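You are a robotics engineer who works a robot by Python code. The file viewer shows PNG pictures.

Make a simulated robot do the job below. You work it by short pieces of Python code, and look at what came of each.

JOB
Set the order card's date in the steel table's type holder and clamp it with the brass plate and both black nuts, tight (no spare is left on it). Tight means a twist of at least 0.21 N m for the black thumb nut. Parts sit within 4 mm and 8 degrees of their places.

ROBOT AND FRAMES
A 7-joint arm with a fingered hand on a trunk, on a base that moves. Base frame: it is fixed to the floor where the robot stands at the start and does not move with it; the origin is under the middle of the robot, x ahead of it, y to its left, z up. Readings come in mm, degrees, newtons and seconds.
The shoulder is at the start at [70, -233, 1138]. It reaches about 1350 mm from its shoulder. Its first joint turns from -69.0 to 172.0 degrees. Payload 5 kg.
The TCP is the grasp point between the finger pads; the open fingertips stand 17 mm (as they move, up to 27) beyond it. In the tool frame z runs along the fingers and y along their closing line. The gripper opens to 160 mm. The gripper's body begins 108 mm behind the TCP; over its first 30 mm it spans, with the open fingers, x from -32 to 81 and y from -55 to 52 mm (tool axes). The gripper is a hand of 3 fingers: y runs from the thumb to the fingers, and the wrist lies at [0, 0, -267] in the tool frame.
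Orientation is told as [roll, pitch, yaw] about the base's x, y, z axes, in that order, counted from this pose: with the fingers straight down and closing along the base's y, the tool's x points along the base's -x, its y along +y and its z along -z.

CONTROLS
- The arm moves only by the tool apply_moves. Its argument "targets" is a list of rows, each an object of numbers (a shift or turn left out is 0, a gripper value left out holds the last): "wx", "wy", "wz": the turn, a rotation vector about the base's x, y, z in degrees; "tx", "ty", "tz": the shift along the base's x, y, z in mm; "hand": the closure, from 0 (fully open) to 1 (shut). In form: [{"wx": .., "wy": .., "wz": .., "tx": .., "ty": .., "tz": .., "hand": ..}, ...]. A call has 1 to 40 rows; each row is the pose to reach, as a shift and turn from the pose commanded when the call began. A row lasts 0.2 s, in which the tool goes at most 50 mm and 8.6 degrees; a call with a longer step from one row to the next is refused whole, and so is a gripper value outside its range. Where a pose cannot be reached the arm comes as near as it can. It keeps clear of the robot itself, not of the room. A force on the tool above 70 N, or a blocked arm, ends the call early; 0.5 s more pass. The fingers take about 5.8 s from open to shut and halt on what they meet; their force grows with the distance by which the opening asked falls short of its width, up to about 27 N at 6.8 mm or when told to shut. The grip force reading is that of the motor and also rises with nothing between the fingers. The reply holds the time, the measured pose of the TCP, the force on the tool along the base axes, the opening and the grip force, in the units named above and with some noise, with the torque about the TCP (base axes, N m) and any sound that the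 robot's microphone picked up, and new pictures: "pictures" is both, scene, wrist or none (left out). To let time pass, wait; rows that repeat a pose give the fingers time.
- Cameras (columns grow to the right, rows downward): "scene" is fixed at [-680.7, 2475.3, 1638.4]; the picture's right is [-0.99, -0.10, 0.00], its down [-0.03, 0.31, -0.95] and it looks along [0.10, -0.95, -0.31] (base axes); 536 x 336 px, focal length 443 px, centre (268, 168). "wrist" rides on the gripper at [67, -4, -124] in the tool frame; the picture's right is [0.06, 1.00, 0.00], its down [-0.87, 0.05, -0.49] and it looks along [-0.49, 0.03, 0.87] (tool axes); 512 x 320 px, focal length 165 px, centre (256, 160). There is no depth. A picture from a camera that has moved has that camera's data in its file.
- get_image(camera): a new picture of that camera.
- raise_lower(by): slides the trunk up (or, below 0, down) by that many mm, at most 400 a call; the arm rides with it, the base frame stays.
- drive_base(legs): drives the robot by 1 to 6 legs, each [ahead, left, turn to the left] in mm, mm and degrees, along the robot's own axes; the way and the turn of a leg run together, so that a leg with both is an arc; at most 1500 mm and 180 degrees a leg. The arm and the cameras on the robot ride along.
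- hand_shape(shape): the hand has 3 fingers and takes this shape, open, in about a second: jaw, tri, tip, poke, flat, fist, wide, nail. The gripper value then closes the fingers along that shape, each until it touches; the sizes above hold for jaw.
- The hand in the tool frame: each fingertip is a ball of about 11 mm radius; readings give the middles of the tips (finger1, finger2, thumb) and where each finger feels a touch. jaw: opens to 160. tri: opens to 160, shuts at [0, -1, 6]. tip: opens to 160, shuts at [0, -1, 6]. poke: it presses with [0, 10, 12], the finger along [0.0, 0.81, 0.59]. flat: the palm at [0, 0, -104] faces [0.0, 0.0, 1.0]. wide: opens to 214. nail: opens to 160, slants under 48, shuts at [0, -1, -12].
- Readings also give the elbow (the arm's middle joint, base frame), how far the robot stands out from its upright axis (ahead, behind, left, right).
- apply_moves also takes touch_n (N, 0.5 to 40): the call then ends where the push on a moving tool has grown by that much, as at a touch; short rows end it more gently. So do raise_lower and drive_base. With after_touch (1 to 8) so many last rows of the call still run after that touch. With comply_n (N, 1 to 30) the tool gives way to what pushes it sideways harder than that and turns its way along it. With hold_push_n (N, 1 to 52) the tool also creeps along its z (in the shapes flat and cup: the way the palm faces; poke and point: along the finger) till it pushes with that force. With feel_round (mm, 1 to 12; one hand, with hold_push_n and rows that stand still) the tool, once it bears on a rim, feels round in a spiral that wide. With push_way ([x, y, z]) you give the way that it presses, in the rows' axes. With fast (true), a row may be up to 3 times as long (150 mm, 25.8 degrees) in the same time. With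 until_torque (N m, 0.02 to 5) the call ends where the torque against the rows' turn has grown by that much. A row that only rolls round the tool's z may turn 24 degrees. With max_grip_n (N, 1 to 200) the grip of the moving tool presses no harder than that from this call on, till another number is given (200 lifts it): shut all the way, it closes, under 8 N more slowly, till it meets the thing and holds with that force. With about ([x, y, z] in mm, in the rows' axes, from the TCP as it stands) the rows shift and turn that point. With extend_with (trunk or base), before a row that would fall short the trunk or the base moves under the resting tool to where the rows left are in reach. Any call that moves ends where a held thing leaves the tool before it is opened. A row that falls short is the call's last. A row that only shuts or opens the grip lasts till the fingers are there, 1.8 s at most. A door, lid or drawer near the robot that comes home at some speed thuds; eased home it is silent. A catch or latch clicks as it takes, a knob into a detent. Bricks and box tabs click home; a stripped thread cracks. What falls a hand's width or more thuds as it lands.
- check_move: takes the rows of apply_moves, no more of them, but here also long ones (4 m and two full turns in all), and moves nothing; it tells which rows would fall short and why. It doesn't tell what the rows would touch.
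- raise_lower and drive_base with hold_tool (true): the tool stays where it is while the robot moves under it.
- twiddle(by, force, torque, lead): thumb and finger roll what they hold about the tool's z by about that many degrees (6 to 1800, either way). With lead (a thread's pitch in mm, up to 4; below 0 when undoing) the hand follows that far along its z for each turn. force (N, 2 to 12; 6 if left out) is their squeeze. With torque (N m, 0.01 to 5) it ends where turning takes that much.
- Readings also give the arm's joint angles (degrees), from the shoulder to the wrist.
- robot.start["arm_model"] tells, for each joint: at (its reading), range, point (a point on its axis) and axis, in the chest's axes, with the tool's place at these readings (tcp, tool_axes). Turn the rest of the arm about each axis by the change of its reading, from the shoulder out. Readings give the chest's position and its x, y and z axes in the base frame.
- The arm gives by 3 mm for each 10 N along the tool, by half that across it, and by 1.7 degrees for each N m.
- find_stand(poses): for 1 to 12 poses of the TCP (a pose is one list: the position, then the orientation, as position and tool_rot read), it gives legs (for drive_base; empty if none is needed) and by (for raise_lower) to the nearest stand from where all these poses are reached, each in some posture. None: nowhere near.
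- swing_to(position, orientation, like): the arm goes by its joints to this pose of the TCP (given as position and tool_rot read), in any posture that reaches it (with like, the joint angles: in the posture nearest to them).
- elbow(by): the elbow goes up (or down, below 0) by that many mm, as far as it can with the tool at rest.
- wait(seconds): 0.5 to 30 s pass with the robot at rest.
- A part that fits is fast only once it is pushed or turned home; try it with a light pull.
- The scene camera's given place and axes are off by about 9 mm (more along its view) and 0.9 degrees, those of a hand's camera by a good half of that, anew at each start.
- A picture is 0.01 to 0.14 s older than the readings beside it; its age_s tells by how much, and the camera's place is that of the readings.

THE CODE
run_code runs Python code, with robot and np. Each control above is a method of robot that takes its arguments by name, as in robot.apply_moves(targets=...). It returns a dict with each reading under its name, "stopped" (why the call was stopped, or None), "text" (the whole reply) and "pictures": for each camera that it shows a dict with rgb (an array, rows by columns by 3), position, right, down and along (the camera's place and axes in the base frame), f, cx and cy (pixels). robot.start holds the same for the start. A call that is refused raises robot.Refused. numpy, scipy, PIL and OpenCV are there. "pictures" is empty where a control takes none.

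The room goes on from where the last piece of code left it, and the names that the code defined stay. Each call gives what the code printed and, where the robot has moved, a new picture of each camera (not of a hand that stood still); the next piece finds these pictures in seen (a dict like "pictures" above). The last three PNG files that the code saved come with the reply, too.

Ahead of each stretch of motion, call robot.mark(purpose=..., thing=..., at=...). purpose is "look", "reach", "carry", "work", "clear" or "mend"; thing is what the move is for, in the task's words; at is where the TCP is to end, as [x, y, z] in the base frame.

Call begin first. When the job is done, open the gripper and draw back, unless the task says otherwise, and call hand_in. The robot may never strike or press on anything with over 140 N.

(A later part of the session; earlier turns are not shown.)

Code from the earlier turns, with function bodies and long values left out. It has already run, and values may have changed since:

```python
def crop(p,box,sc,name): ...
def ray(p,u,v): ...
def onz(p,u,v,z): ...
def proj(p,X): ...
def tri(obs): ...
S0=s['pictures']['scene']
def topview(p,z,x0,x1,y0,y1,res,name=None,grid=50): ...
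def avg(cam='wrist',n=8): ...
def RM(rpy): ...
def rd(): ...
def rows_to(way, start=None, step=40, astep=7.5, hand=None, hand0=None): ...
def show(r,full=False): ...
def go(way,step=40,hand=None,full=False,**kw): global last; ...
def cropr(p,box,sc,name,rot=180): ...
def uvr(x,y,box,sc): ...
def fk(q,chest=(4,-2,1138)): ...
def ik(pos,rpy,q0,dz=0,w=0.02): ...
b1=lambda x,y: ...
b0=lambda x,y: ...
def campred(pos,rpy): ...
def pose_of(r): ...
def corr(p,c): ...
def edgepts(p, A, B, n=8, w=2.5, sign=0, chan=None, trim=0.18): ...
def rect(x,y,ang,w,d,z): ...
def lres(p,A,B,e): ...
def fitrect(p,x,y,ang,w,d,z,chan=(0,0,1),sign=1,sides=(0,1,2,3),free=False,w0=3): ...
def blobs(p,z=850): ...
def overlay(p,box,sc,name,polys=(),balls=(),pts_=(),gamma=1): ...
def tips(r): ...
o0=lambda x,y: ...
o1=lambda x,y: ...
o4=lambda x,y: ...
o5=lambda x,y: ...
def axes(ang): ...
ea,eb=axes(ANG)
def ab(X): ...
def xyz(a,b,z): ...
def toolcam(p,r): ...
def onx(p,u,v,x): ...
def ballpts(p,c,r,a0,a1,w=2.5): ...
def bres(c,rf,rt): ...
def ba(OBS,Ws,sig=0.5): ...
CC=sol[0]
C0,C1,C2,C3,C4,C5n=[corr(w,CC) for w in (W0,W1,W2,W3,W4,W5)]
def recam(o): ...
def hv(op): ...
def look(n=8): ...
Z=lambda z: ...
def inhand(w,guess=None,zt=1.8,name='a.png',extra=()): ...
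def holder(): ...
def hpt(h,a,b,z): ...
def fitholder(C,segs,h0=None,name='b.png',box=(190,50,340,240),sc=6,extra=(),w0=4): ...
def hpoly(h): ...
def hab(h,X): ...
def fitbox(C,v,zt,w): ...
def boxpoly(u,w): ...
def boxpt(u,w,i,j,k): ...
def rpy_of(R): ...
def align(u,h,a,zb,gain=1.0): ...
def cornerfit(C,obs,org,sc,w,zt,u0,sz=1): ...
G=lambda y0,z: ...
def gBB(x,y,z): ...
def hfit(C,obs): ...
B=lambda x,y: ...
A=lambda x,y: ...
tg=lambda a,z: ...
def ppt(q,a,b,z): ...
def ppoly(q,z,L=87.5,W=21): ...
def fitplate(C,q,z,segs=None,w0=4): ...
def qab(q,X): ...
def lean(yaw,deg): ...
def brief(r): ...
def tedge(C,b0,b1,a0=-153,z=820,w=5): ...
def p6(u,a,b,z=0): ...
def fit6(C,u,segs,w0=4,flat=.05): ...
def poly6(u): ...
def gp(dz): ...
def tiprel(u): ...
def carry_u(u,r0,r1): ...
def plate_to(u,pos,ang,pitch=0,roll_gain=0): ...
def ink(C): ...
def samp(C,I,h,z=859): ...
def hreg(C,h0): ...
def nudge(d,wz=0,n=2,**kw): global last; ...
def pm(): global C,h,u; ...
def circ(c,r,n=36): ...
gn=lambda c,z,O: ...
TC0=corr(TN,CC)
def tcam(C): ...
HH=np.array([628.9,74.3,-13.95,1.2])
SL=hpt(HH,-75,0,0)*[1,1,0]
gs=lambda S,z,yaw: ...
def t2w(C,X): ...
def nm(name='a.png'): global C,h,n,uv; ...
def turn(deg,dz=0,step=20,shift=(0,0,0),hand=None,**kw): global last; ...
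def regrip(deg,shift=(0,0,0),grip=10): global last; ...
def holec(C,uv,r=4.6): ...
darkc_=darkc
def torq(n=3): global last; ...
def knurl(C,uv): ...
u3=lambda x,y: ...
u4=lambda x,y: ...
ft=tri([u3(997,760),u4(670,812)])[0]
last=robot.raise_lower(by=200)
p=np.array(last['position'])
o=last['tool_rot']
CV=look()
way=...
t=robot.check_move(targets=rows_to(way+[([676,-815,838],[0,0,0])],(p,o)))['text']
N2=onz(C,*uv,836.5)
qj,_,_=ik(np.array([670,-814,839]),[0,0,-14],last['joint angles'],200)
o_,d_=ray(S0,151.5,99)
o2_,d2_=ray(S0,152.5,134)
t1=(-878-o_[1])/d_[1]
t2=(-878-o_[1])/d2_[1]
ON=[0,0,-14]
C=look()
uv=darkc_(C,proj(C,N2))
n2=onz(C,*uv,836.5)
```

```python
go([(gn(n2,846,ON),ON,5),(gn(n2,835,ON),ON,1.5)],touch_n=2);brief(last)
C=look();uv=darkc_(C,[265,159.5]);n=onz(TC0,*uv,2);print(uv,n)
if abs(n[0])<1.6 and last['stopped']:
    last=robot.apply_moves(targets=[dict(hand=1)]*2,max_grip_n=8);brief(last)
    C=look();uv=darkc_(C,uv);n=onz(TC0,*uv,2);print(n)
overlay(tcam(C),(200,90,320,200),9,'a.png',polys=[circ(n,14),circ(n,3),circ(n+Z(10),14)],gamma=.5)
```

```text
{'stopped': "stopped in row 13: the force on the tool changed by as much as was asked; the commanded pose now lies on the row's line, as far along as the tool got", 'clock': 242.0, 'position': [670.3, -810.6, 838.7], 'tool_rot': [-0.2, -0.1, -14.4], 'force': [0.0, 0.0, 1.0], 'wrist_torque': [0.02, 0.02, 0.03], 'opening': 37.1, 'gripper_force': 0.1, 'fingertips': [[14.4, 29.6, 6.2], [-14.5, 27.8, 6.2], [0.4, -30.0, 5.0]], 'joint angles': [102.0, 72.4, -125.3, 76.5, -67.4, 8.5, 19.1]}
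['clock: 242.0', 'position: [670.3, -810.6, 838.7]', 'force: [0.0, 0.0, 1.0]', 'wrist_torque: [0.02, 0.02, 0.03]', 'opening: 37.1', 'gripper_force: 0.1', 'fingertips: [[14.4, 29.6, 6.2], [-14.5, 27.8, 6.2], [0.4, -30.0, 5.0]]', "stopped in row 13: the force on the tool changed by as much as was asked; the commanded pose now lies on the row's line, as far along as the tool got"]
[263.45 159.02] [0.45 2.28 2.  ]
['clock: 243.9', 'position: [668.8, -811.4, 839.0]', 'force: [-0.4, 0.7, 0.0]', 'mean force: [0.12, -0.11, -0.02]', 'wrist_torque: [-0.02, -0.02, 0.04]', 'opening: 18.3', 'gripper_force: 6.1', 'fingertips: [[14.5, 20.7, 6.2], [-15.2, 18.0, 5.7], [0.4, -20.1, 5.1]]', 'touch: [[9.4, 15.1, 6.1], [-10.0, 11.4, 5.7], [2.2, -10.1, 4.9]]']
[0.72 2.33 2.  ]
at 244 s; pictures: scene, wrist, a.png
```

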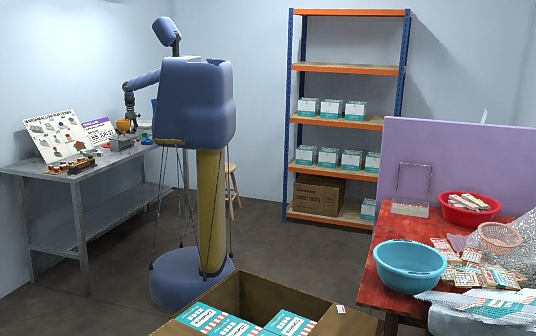

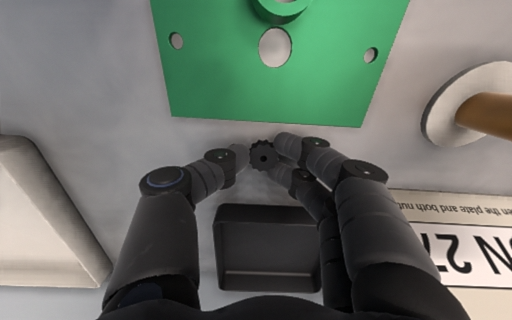

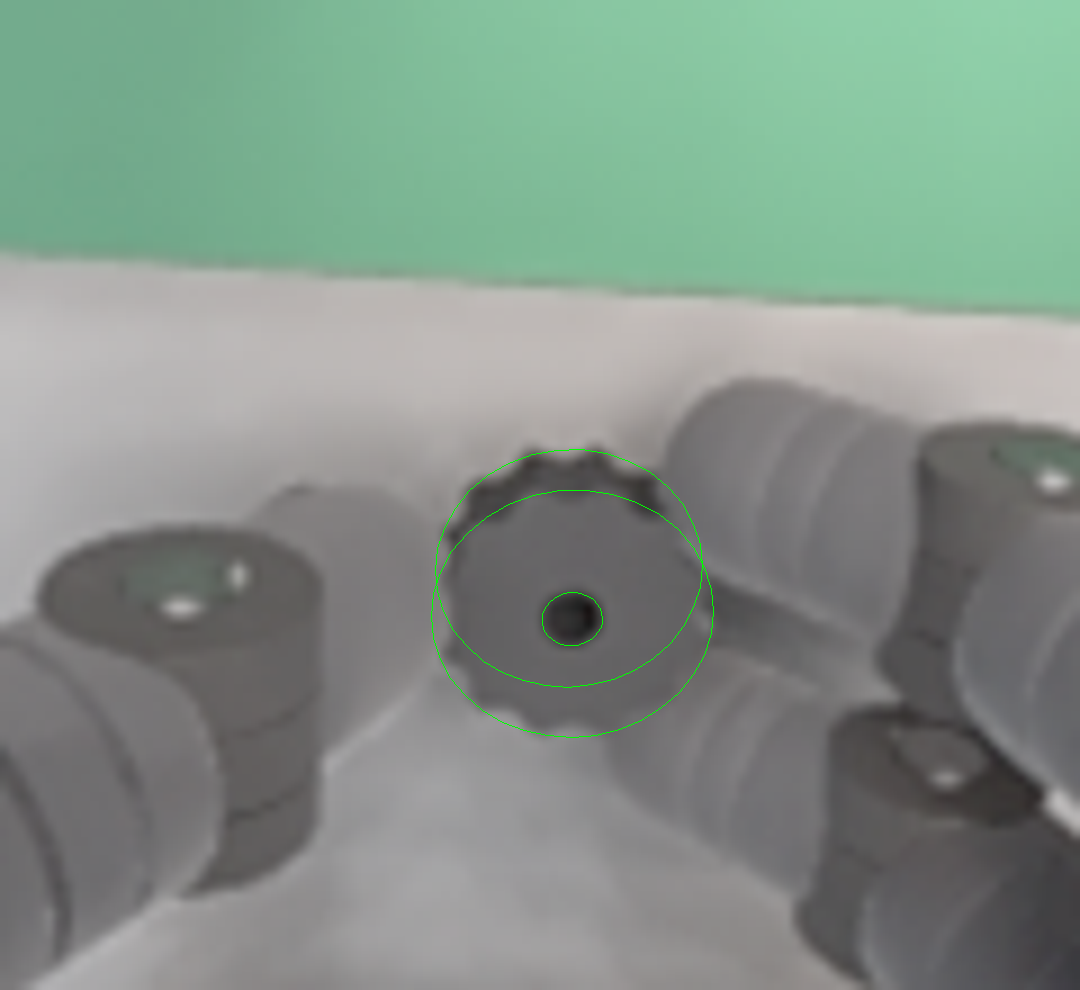

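```python
NOFF=np.array([0.5,2.5,0])
p=np.array(last['position']);o=last['tool_rot']
w1=[(p+Z(14),o,7),(p+Z(50),o,18),([670,-808,1000],[0,0,0],28),([670,-775,1040],[0,0,15],25)]
w2=[([660,-400,1042],[0,0,105],38),(gs(SL,975,220)+ea*70,[0,0,220],38),(gs(SL,935,240)+ea*8,[0,0,240],20),(gs(SL,920,240),[0,0,240],8),(gs(SL,908,240),[0,0,240],4)]
t=robot.check_move(targets=rows_to([w[:2] for w in w1+w2],(p,o),step=60,astep=15))['text'];print(t)
if 'every row' in t:
    robot.mark(purpose='carry',thing='second black nut',at=gs(SL,890,240).tolist())
    go(w1,pictures='wrist');brief(last)
    C=corr(last['pictures']['wrist'],CC);uv=darkc_(C,uv);n=onz(TC0,*uv,2);print(n)
    if last['opening']>15 and abs(n[0])<2.5:
        rows=rows_to(w2,(last['position'],last['tool_rot']),astep=8.3);print(len(rows))
        last=robot.apply_moves(targets=rows);show(last,True)
        h=HH.copy();darkc=darkc_;nm()
```

```text
would fall short: row 17, 18, 19, 20, 21, 22, 23, 24, 25 (row 17: joint 5, 7 at its end (1 is at the shoulder); short by 16.0 mm and 99.0 degrees; another posture of the arm reaches the last pose; with extend_with the robot looks for a place from which the rows are in reach)
fingertips at the last pose, as now bent (base frame): [[671.0, 151.0, 902.0], [653.0, 127.0, 902.0], [628.0, 159.0, 903.0]]
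at 244 s; pictures: scene, wrist
```

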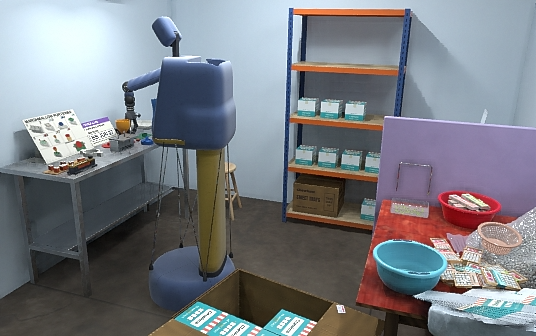

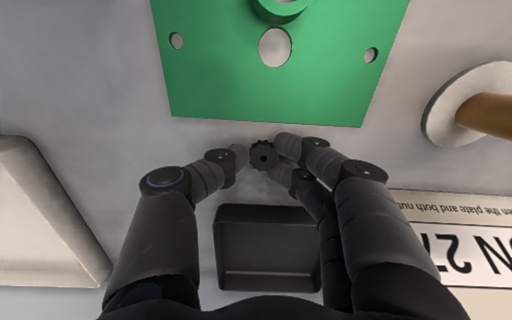

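```python
def unwrap(rows):
    wz=np.degrees(np.unwrap(np.radians([r['wz'] for r in rows])))
    for r,w in zip(rows,wz): r['wz']=float(w);r['wx']=r['wy']=0.
    return rows
t=robot.check_move(targets=unwrap(rows_to([w[:2] for w in w1+w2],(p,[0,0,o[2]]),step=60,astep=15)))['text'];print(t)
if 'every row' in t:
    robot.mark(purpose='carry',thing='second black nut',at=gs(SL,890,240).tolist())
    go(w1,pictures='wrist');brief(last)
    C=corr(last['pictures']['wrist'],CC);uv=darkc_(C,uv);n=onz(TC0,*uv,2);print(n)
    if last['opening']>14 and abs(n[0])<2.5:
        rows=unwrap(rows_to(w2,(last['position'],[0,0,last['tool_rot'][2]]),astep=8.3));print(len(rows))
        last=robot.apply_moves(targets=rows);show(last,True)
        h=HH.copy();darkc=darkc_;nm()
```

```text
every row is in reach
fingertips at the last pose, as now bent (base frame): [[670.0, 151.0, 902.0], [653.0, 127.0, 902.0], [627.0, 159.0, 903.0]]
{'stopped': None, 'clock': 246.6, 'position': [669.5, -773.9, 1042.4], 'tool_rot': [-0.2, 0.3, 15.2], 'force': [0.0, 0.5, -0.2], 'wrist_torque': [-0.02, 0.03, -0.01], 'opening': 17.9, 'gripper_force': 8.3, 'fingertips': [[14.6, 20.1, 5.8], [-15.2, 18.0, 5.7], [0.4, -20.1, 5.1]], 'joint angles': [128.3, 72.3, -133.9, 84.0, -84.5, 11.0, -7.2]}
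['clock: 246.6', 'position: [669.5, -773.9, 1042.4]', 'force: [0.0, 0.5, -0.2]', 'wrist_torque: [-0.02, 0.03, -0.01]', 'opening: 17.9', 'gripper_force: 8.3', 'fingertips: [[14.6, 20.1, 5.8], [-15.2, 18.0, 5.7], [0.4, -20.1, 5.1]]', 'touch: [[7.7, 14.5, 6.2], [-10.0, 11.1, 5.7], [0.9, -9.7, 5.1]]']
[0.48 2.86 2.  ]
35
clock: 254.0
position: [645.1, 148.0, 905.4]
tool_rot: [0.0, 0.3, -120.1]
force: [0.5, 0.2, 0.1]
wrist_torque: [0.02, -0.03, 0.01]
opening: 18.1
gripper_force: 8.6
shape: tip
fingertips: [[14.9, 19.6, 4.9], [-15.2, 18.0, 5.7], [0.4, -20.1, 5.1]]
touch: [[8.6, 14.7, 6.1], [-10.0, 10.8, 5.9], [0.7, -9.6, 4.9]]
joint angles: [109.0, 0.9, -122.7, 104.4, -54.2, 10.6, -138.5]
elbow: [607.3, -211.0, 1501.9]
joints allow a turn about the tool's z of: [320.0, -40.0]
trunk travel left (down, up): [-731.0, 209.0]
robot x, y, heading: [-1.0, 1.2, -0.1]
stands out: [721.0, 280.0, 280.0, 319.0]
chest position: [7.0, -2.5, 1338.6]
chest axes: [[1.0, 0.0, -0.0048], [0.0, 1.0, 0.0013], [0.0048, -0.0013, 1.0]]
reg [626.47  72.45 -13.2   -0.68] 0.16375460491271412 0.2013205563836685
n [0.38 2.63 2.  ] nut top [-76.84   4.24 904.78] tcp [-77.25   1.62 906.78]
at 254 s; pictures: scene, wrist, a.png
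```

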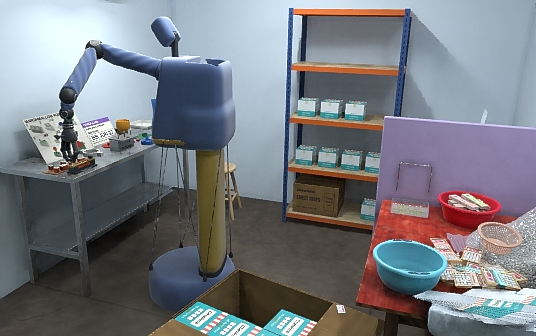

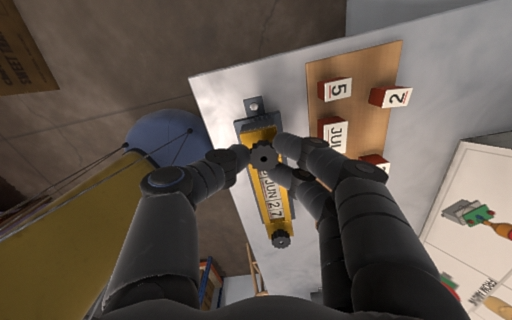

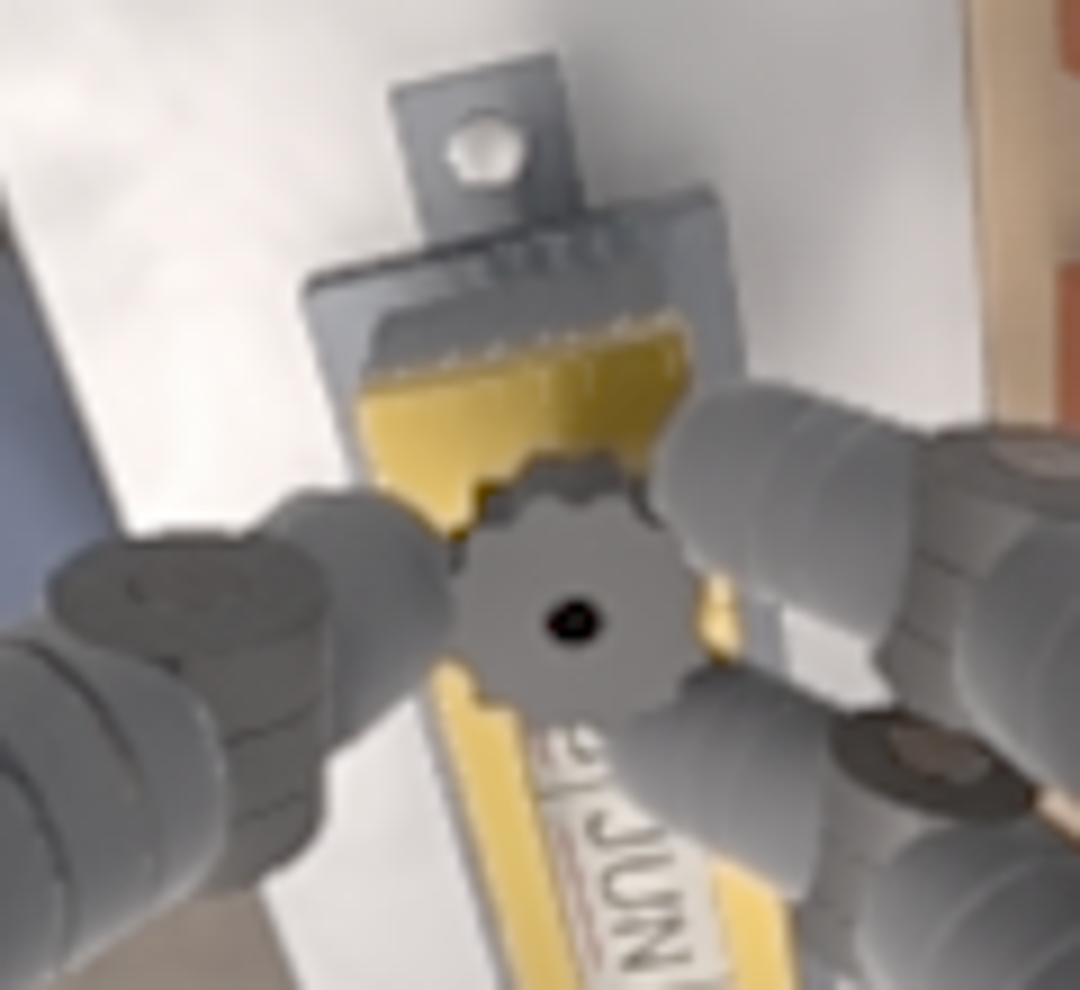

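```python
C=look()
overlay(C,(200,90,330,260),7,'cur.png',[])
print(HH, n)
```

```text
[628.9   74.3  -13.95   1.2 ] [0.38 2.63 2.  ]
at 254 s; pictures: cur.png
```

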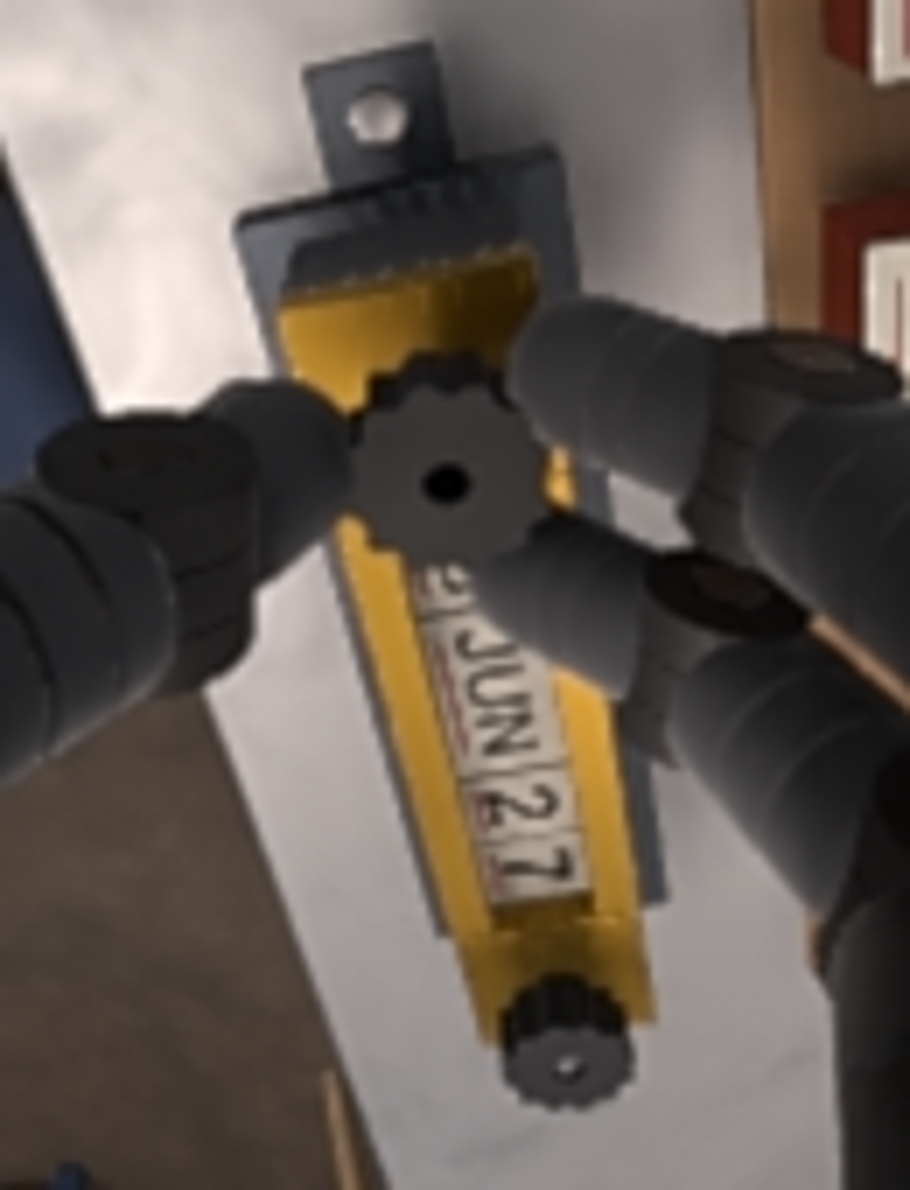

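```python
segs=[((-95,-28,830),(-95,-14,830)),((-95,16,830),(-95,28,830)),((-93,-30,830),(-70,-30,830)),((-93,30,830),(-70,30,830)),((-20,-30,830),(80,-30,830))]
h=fitholder(C,segs,h0=HH,box=(200,80,330,260),sc=7)
N=t2w(C,n);print(N,hab(h,N),hab(HH,N))
q=fitplate(C,[HH[0],HH[1],HH[2]],867.5+1.2,segs=[((-90,-17),(-90,5)),((-88,-19.5),(-80,-19.5)),((-45,-19.5),(80,-19.5)),((10,19.5),(80,19.5))])
print(hab(np.r_[q,1.2],N))
obs=[((-107.5,0,823),(200+378/7,90+118/7)),((75,0,883.5),(200+569/7,90+1066/7)),((-95,-30,830),(200+237/7,90+228/7)),((-95,30,830),(200+558/7,90+158/7)),((-90,-19.5,867.5),(200+279/7,90+311/7)),((-90,19.5,867.5),(200+535/7,90+260/7))]
h2=hfit(C,obs);print(hab(h2,N))
```

```text
holder [627.65  75.4  -13.81   0.06] rms 0.13 shift ab [-0.8  -0.32]
[648.14 146.29 904.11] [-73.74   2.98 904.04] [-74.51   1.32 902.91]
plate [627.97  74.44 -13.79] 0.2792669317353674
[-74.59   2.47 902.91]
holder [627.18  72.57 -13.94  -0.72] [ 0.5 -0.7  0.  -0.4 -0.5 -0.1  1.  -0.3 -0.1  0.8 -0.5  0.6 -0. ]
[-76.6    2.59 904.83]
at 254 s; pictures: b.png
```

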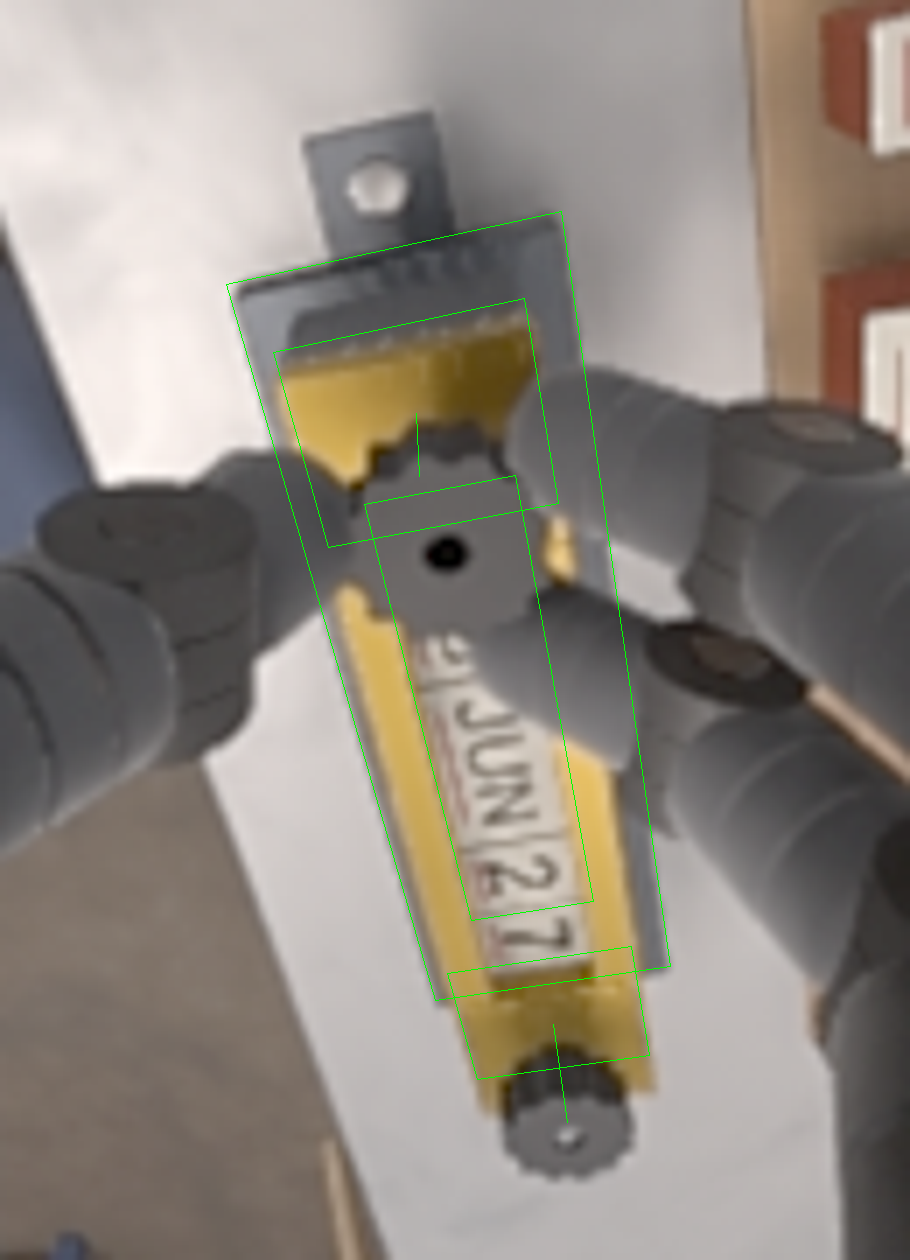

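```python
A_,B_=axes(-13.9)
d=A_*0.7-B_*2.6
p=np.array(last['position']);o=list(last['tool_rot']);print(p,o,t2w(C,[0,0,0]))
robot.mark(purpose='carry',thing='second black nut',at=(p+d-Z(16)).tolist())
rows=[dict(tx=d[0]*.5,ty=d[1]*.5,tz=-.7),dict(tx=d[0],ty=d[1],tz=-1.5)]+[dict(tx=d[0],ty=d[1],tz=-1.5-1.2*i) for i in range(1,15)]
last=robot.apply_moves(targets=rows,touch_n=2);show(last,True)
C=look();overlay(C,(200,80,330,260),7,'cur.png',[])
```

```text
[645.1 148.  905.4] [0.0, 0.3, -120.1] [645.68 147.29 906.11]
clock: 257.6
position: [642.3, 147.4, 890.1]
tool_rot: [0.0, 0.3, -120.1]
force: [1.0, -0.2, 0.9]
wrist_torque: [-0.01, 0.01, 0.01]
opening: 18.1
gripper_force: 8.4
shape: tip
fingertips: [[14.9, 19.8, 5.5], [-15.2, 18.0, 5.7], [-0.2, -20.2, 4.0]]
touch: [[8.2, 15.0, 6.2], [-9.7, 10.9, 5.6], [1.0, -10.1, 4.8]]
joint angles: [107.8, 0.6, -123.3, 104.2, -53.8, 9.3, -138.5]
elbow: [610.6, -208.5, 1491.6]
joints allow a turn about the tool's z of: [320.0, -40.0]
trunk travel left (down, up): [-731.0, 209.0]
robot x, y, heading: [-1.0, 1.2, -0.1]
stands out: [718.0, 280.0, 280.0, 319.0]
chest position: [7.0, -2.4, 1338.6]
chest axes: [[1.0, 0.0, -0.0048], [0.0, 1.0, 0.0012], [0.0048, -0.0012, 1.0]]
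stopped in row 16: the force on the tool changed by as much as was asked; the commanded pose now lies on the row's line, as far along as the tool got
at 258 s; pictures: scene, wrist, cur.png
```

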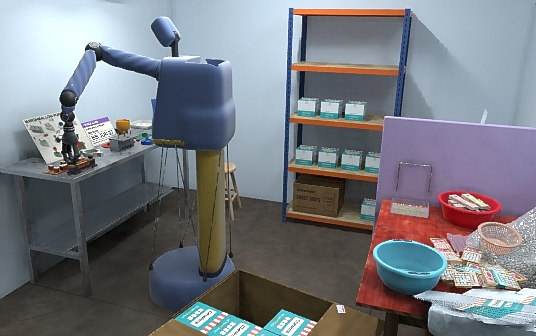

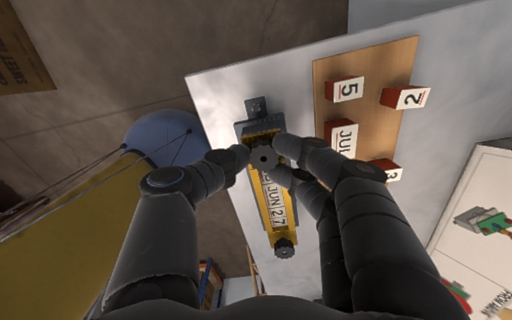

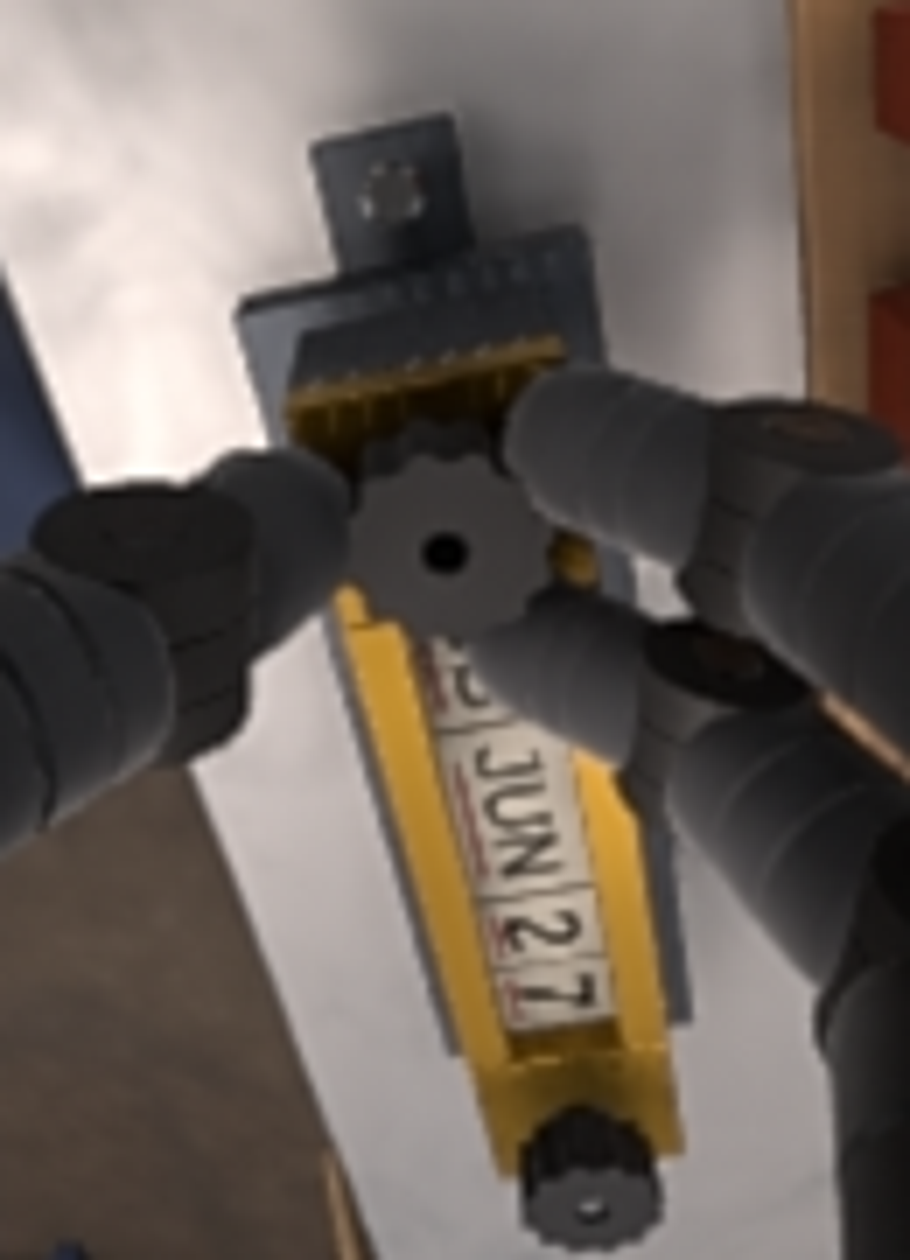

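```python
robot.mark(purpose='work',thing='second black nut',at=[642.3,147.4,887])
turn(-305,-1.0,shift=-Z(.5),until_torque=.1)
C=look();overlay(C,(200,80,330,260),7,'cur.png',[]);print(hab(HH,t2w(C,n)),hab(HH,t2w(C,[0,0,0])))
```

```text
clock: 261.8
position: [642.6, 145.0, 888.3]
tool_rot: [0.2, 0.2, -64.9]
force: [0.0, 0.0, 3.3]
wrist_torque: [-0.01, -0.02, -0.02]
opening: 18.1
gripper_force: 8.3
shape: tip
fingertips: [[15.2, 18.2, 5.9], [-15.2, 18.0, 5.7], [0.1, -18.9, 4.2]]
touch: [[9.1, 13.9, 6.3], [-9.7, 12.3, 6.7], [1.4, -9.6, 4.6]]
joint angles: [95.3, 6.6, -107.2, 102.5, -72.5, 1.2, 160.2]
elbow: [631.6, -264.2, 1380.9]
joints allow a turn about the tool's z of: [10.0, -350.0]
trunk travel left (down, up): [-731.0, 209.0]
robot x, y, heading: [-1.0, 1.2, -0.1]
stands out: [717.0, 280.0, 280.0, 343.0]
chest position: [6.2, -2.1, 1336.3]
chest axes: [[1.0, 0.0, -0.0049], [0.0, 1.0, 0.0015], [0.0049, -0.0015, 1.0]]
[-73.01  -2.43 887.19] [-71.05  -4.24 889.17]
at 262 s; pictures: scene, wrist, cur.png
```

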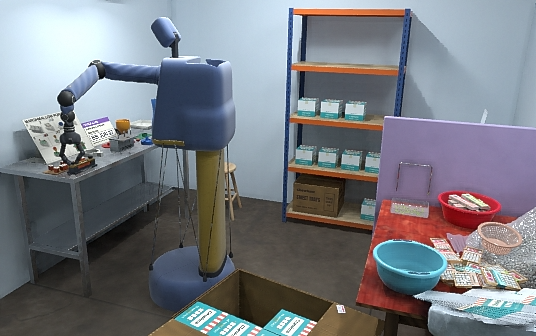

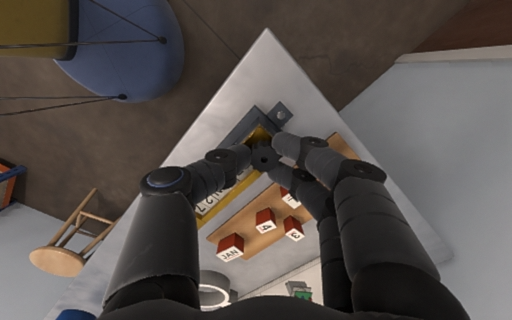

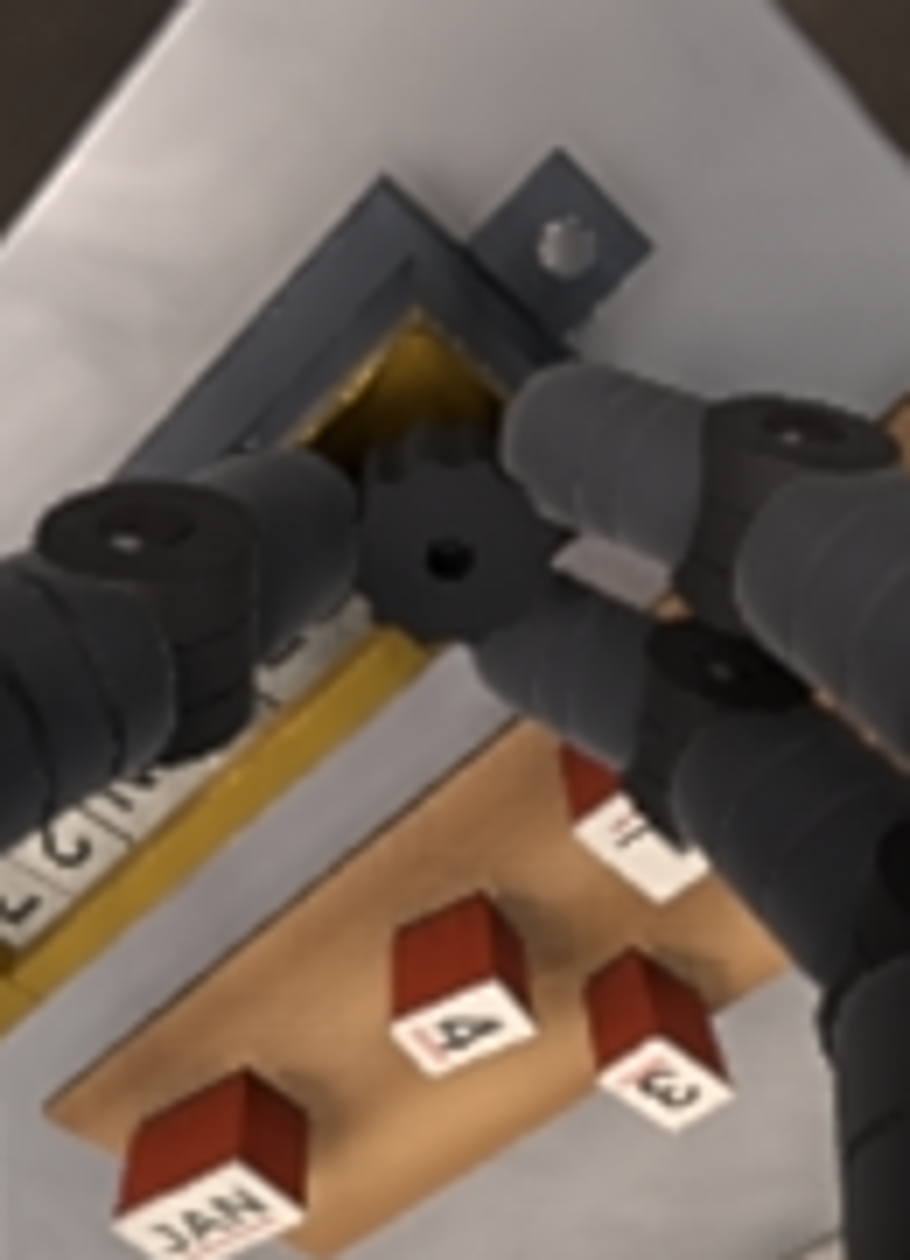

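```python
regrip(305,(0,0,.8))
C=look();overlay(C,(200,80,330,260),7,'open.png',[]);print(hab(HH,t2w(C,n)),hab(HH,t2w(C,[0,0,0])))
last=robot.apply_moves(targets=[dict(hand=1)],max_grip_n=11);brief(last)
turn(-305,-.8,until_torque=.09)
C=look();overlay(C,(200,80,330,260),7,'cur.png',[]);print(hab(HH,t2w(C,n)),hab(HH,t2w(C,[0,0,0])))
```

```text
['clock: 263.0', 'position: [641.9, 145.2, 886.9]', 'force: [-0.4, -0.1, -0.7]', 'mean force: [0.37, 0.16, 1.37]', 'wrist_torque: [-0.01, 0.0, 0.0]', 'opening: 31.7', 'gripper_force: 0.1', 'fingertips: [[15.0, 25.5, 5.2], [-14.3, 26.0, 6.0], [0.8, -28.0, 5.1]]']
{'stopped': None, 'clock': 266.3, 'position': [642.3, 148.1, 887.9], 'tool_rot': [0.0, -0.2, -119.7], 'force': [0.1, -0.4, 0.3], 'wrist_torque': [0.01, 0.01, 0.0], 'opening': 32.3, 'gripper_force': 0.1, 'fingertips': [[15.0, 25.5, 5.2], [-14.3, 26.0, 6.0], [0.2, -28.2, 4.5]], 'joint angles': [122.6, -13.4, -144.1, 105.9, -24.6, 17.2, -127.0]}
[-75.28  -2.24 887.36] [-75.66  -4.87 889.36]
['clock: 267.8', 'position: [642.2, 147.9, 887.9]', 'force: [1.1, -0.8, 0.6]', 'mean force: [0.65, -0.32, 0.16]', 'wrist_torque: [-0.02, -0.04, 0.0]', 'opening: 20.6', 'gripper_force: 8.0', 'fingertips: [[15.5, 21.4, 6.4], [-15.2, 19.1, 5.5], [0.2, -21.7, 4.8]]', 'touch: [[10.2, 14.0, 6.2], [-9.1, 11.7, 6.1], [2.7, -10.4, 4.2]]']
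clock: 271.5
position: [642.5, 144.7, 888.1]
tool_rot: [-0.1, 0.2, -65.5]
force: [0.2, 2.3, 0.4]
wrist_torque: [0.0, -0.06, 0.03]
opening: 19.4
gripper_force: 8.0
shape: tip
fingertips: [[15.5, 21.4, 6.4], [-15.2, 18.0, 6.5], [0.2, -19.5, 4.4]]
touch: [[11.0, 14.5, 6.5], [-8.6, 11.5, 6.5], [3.3, -10.7, 3.8]]
joint angles: [94.9, 6.6, -107.3, 102.2, -72.6, 1.0, 160.6]
elbow: [630.4, -263.8, 1378.6]
joints allow a turn about the tool's z of: [10.0, -350.0]
trunk travel left (down, up): [-731.0, 209.0]
robot x, y, heading: [-1.0, 1.2, -0.1]
stands out: [718.0, 280.0, 280.0, 344.0]
chest position: [7.1, -1.9, 1340.3]
chest axes: [[1.0, 0.0001, -0.0052], [0.0, 1.0, 0.0015], [0.0052, -0.0015, 1.0]]
[-73.31  -1.84 885.7 ] [-71.38  -3.68 887.69]
at 272 s; pictures: scene, wrist, open.png, cur.png
```

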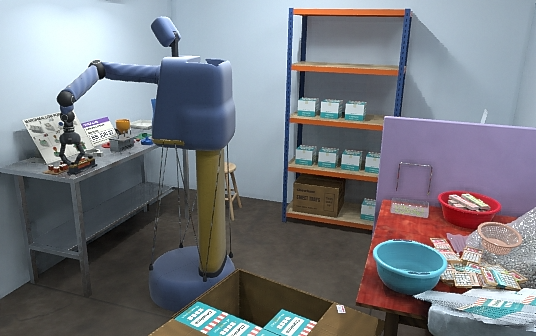

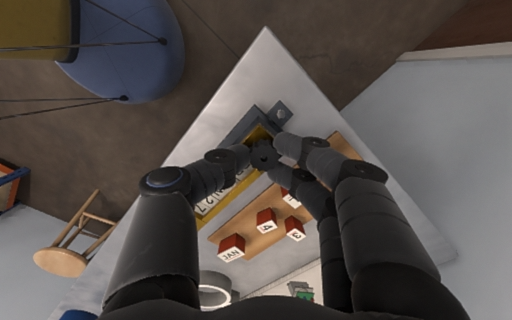

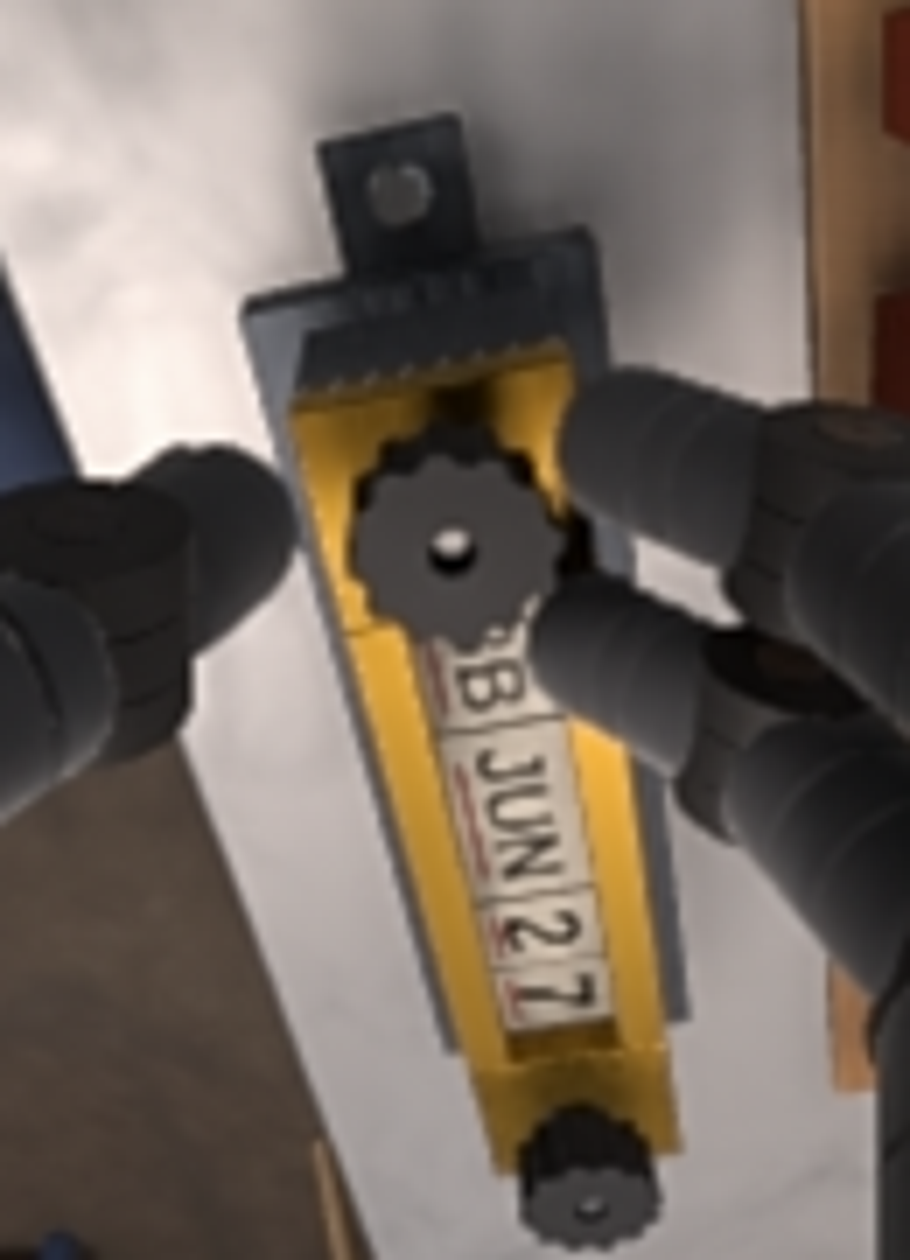

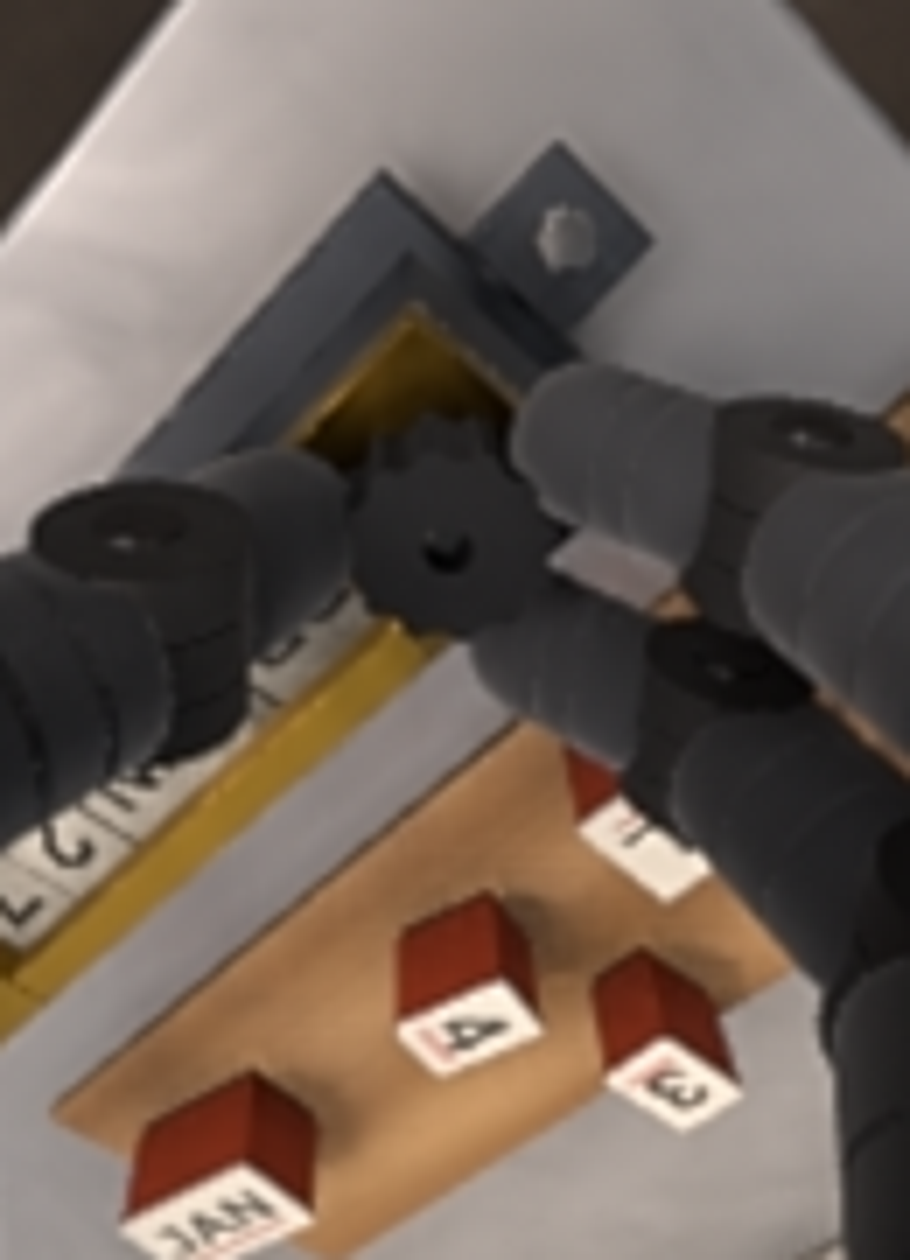

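```python
for k in range(2):
    regrip(305,(.5 if k==0 else 0,.3 if k==0 else 0,.7))
    C=look();overlay(C,(200,80,330,260),7,'open.png',[]);print(hab(HH,t2w(C,n)),hab(HH,t2w(C,[0,0,0])))
    if last['stopped']: break
    last=robot.apply_moves(targets=[dict(hand=1)],max_grip_n=11);brief(last)
    turn(-305,-.8,until_torque=.09)
    if last['stopped']: break
C=look();overlay(C,(200,80,330,260),7,'cur.png',[]);print(hab(HH,t2w(C,n)),hab(HH,t2w(C,[0,0,0])))
```

```text
['clock: 272.8', 'position: [642.4, 144.6, 888.1]', 'force: [-0.1, -0.2, 0.6]', 'mean force: [0.47, 0.57, 0.19]', 'wrist_torque: [-0.03, 0.0, -0.04]', 'opening: 31.0', 'gripper_force: 0.0', 'fingertips: [[15.6, 26.6, 5.7], [-14.7, 25.5, 5.5], [0.4, -26.7, 4.4]]']
{'stopped': None, 'clock': 276.1, 'position': [643.1, 147.8, 890.4], 'tool_rot': [0.0, -0.1, -120.1], 'force': [-0.4, -0.4, -0.7], 'wrist_torque': [-0.01, 0.04, -0.01], 'opening': 31.1, 'gripper_force': 0.0, 'fingertips': [[15.6, 26.6, 5.7], [-14.7, 25.5, 5.5], [0.4, -26.7, 4.4]], 'joint angles': [122.3, -13.0, -143.7, 105.8, -25.2, 17.1, -126.9]}
[-73.99  -0.83 887.32] [-74.38  -3.46 889.31]
['clock: 277.4', 'position: [642.1, 148.6, 889.2]', 'force: [0.8, -0.1, -0.4]', 'mean force: [0.39, -0.14, 0.21]', 'wrist_torque: [0.04, 0.0, -0.03]', 'opening: 17.7', 'gripper_force: 10.7', 'fingertips: [[16.4, 18.8, 6.5], [-14.5, 18.5, 6.3], [0.7, -22.0, 4.5]]', 'touch: [[10.9, 12.0, 6.1], [-8.3, 13.3, 5.7], [-1.2, -11.0, 4.3]]']
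clock: 281.0
position: [643.3, 144.8, 888.5]
tool_rot: [-0.2, 0.3, -65.3]
force: [-1.4, 0.5, 1.2]
wrist_torque: [-0.03, -0.02, 0.02]
opening: 16.4
gripper_force: 11.0
shape: tip
fingertips: [[14.8, 17.9, 5.8], [-14.6, 16.6, 6.0], [0.6, -19.2, 3.6]]
touch: [[9.7, 11.5, 5.6], [-9.0, 11.9, 6.6], [-0.7, -10.5, 3.6]]
joint angles: [94.8, 6.6, -106.9, 102.0, -72.9, 1.3, 160.2]
elbow: [631.0, -261.0, 1376.4]
joints allow a turn about the tool's z of: [10.0, -350.0]
trunk travel left (down, up): [-731.0, 209.0]
robot x, y, heading: [-1.0, 1.2, -0.1]
stands out: [717.0, 280.0, 280.0, 343.0]
chest position: [7.3, -2.6, 1340.3]
chest axes: [[1.0, 0.0, -0.005], [0.0, 1.0, 0.0017], [0.005, -0.0017, 1.0]]
['clock: 282.2', 'position: [643.8, 144.5, 888.1]', 'force: [-0.5, 0.0, -1.0]', 'mean force: [-0.74, 0.13, 0.7]', 'wrist_torque: [-0.02, 0.0, -0.02]', 'opening: 29.4', 'gripper_force: 0.1', 'fingertips: [[14.7, 26.7, 6.9], [-15.4, 26.3, 5.5], [-0.3, -26.3, 4.9]]']
{'stopped': None, 'clock': 285.5, 'position': [643.4, 147.0, 890.3], 'tool_rot': [0.2, 0.0, -120.0], 'force': [-0.9, 0.3, -0.1], 'wrist_torque': [0.0, -0.03, 0.0], 'opening': 29.9, 'gripper_force': 0.2, 'fingertips': [[14.7, 26.7, 6.9], [-15.4, 26.3, 5.5], [-0.3, -26.3, 4.9]], 'joint angles': [122.3, -12.8, -143.4, 105.9, -25.7, 17.0, -127.2]}
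[-73.5   -1.14 888.07] [-73.88  -3.78 890.05]
['clock: 286.9', 'position: [643.3, 148.0, 888.6]', 'force: [-0.7, 0.5, -0.4]', 'mean force: [0.01, 0.27, 0.24]', 'wrist_torque: [0.0, 0.0, 0.0]', 'opening: 15.5', 'gripper_force: 9.3', 'fingertips: [[16.0, 18.1, 6.7], [-14.9, 17.1, 6.7], [-0.8, -20.4, 5.7]]', 'touch: [[8.5, 12.7, 6.5], [-8.5, 11.1, 6.1], [-0.3, -10.6, 5.5]]']
clock: 290.7
position: [642.1, 145.7, 888.7]
tool_rot: [-0.2, 0.1, -65.4]
force: [0.7, -0.5, -0.7]
wrist_torque: [0.01, -0.01, 0.03]
opening: 16.1
gripper_force: 10.8
shape: tip
fingertips: [[16.0, 18.1, 6.7], [-14.9, 17.1, 6.7], [0.8, -19.9, 3.8]]
touch: [[8.8, 12.5, 6.6], [-9.2, 11.0, 6.2], [1.2, -10.1, 4.4]]
joint angles: [94.5, 6.5, -106.4, 101.9, -73.7, 1.0, 160.2]
elbow: [630.7, -263.4, 1372.5]
joints allow a turn about the tool's z of: [10.0, -350.0]
trunk travel left (down, up): [-731.0, 209.0]
robot x, y, heading: [-1.0, 1.2, -0.1]
stands out: [718.0, 280.0, 280.0, 342.0]
chest position: [6.7, -2.3, 1338.5]
chest axes: [[1.0, 0.0, -0.0049], [0.0, 1.0, 0.0014], [0.0049, -0.0014, 1.0]]
[-75.24  -1.65 886.81] [-73.31  -3.48 888.81]
at 291 s; pictures: scene, wrist, open.png, cur.png
```

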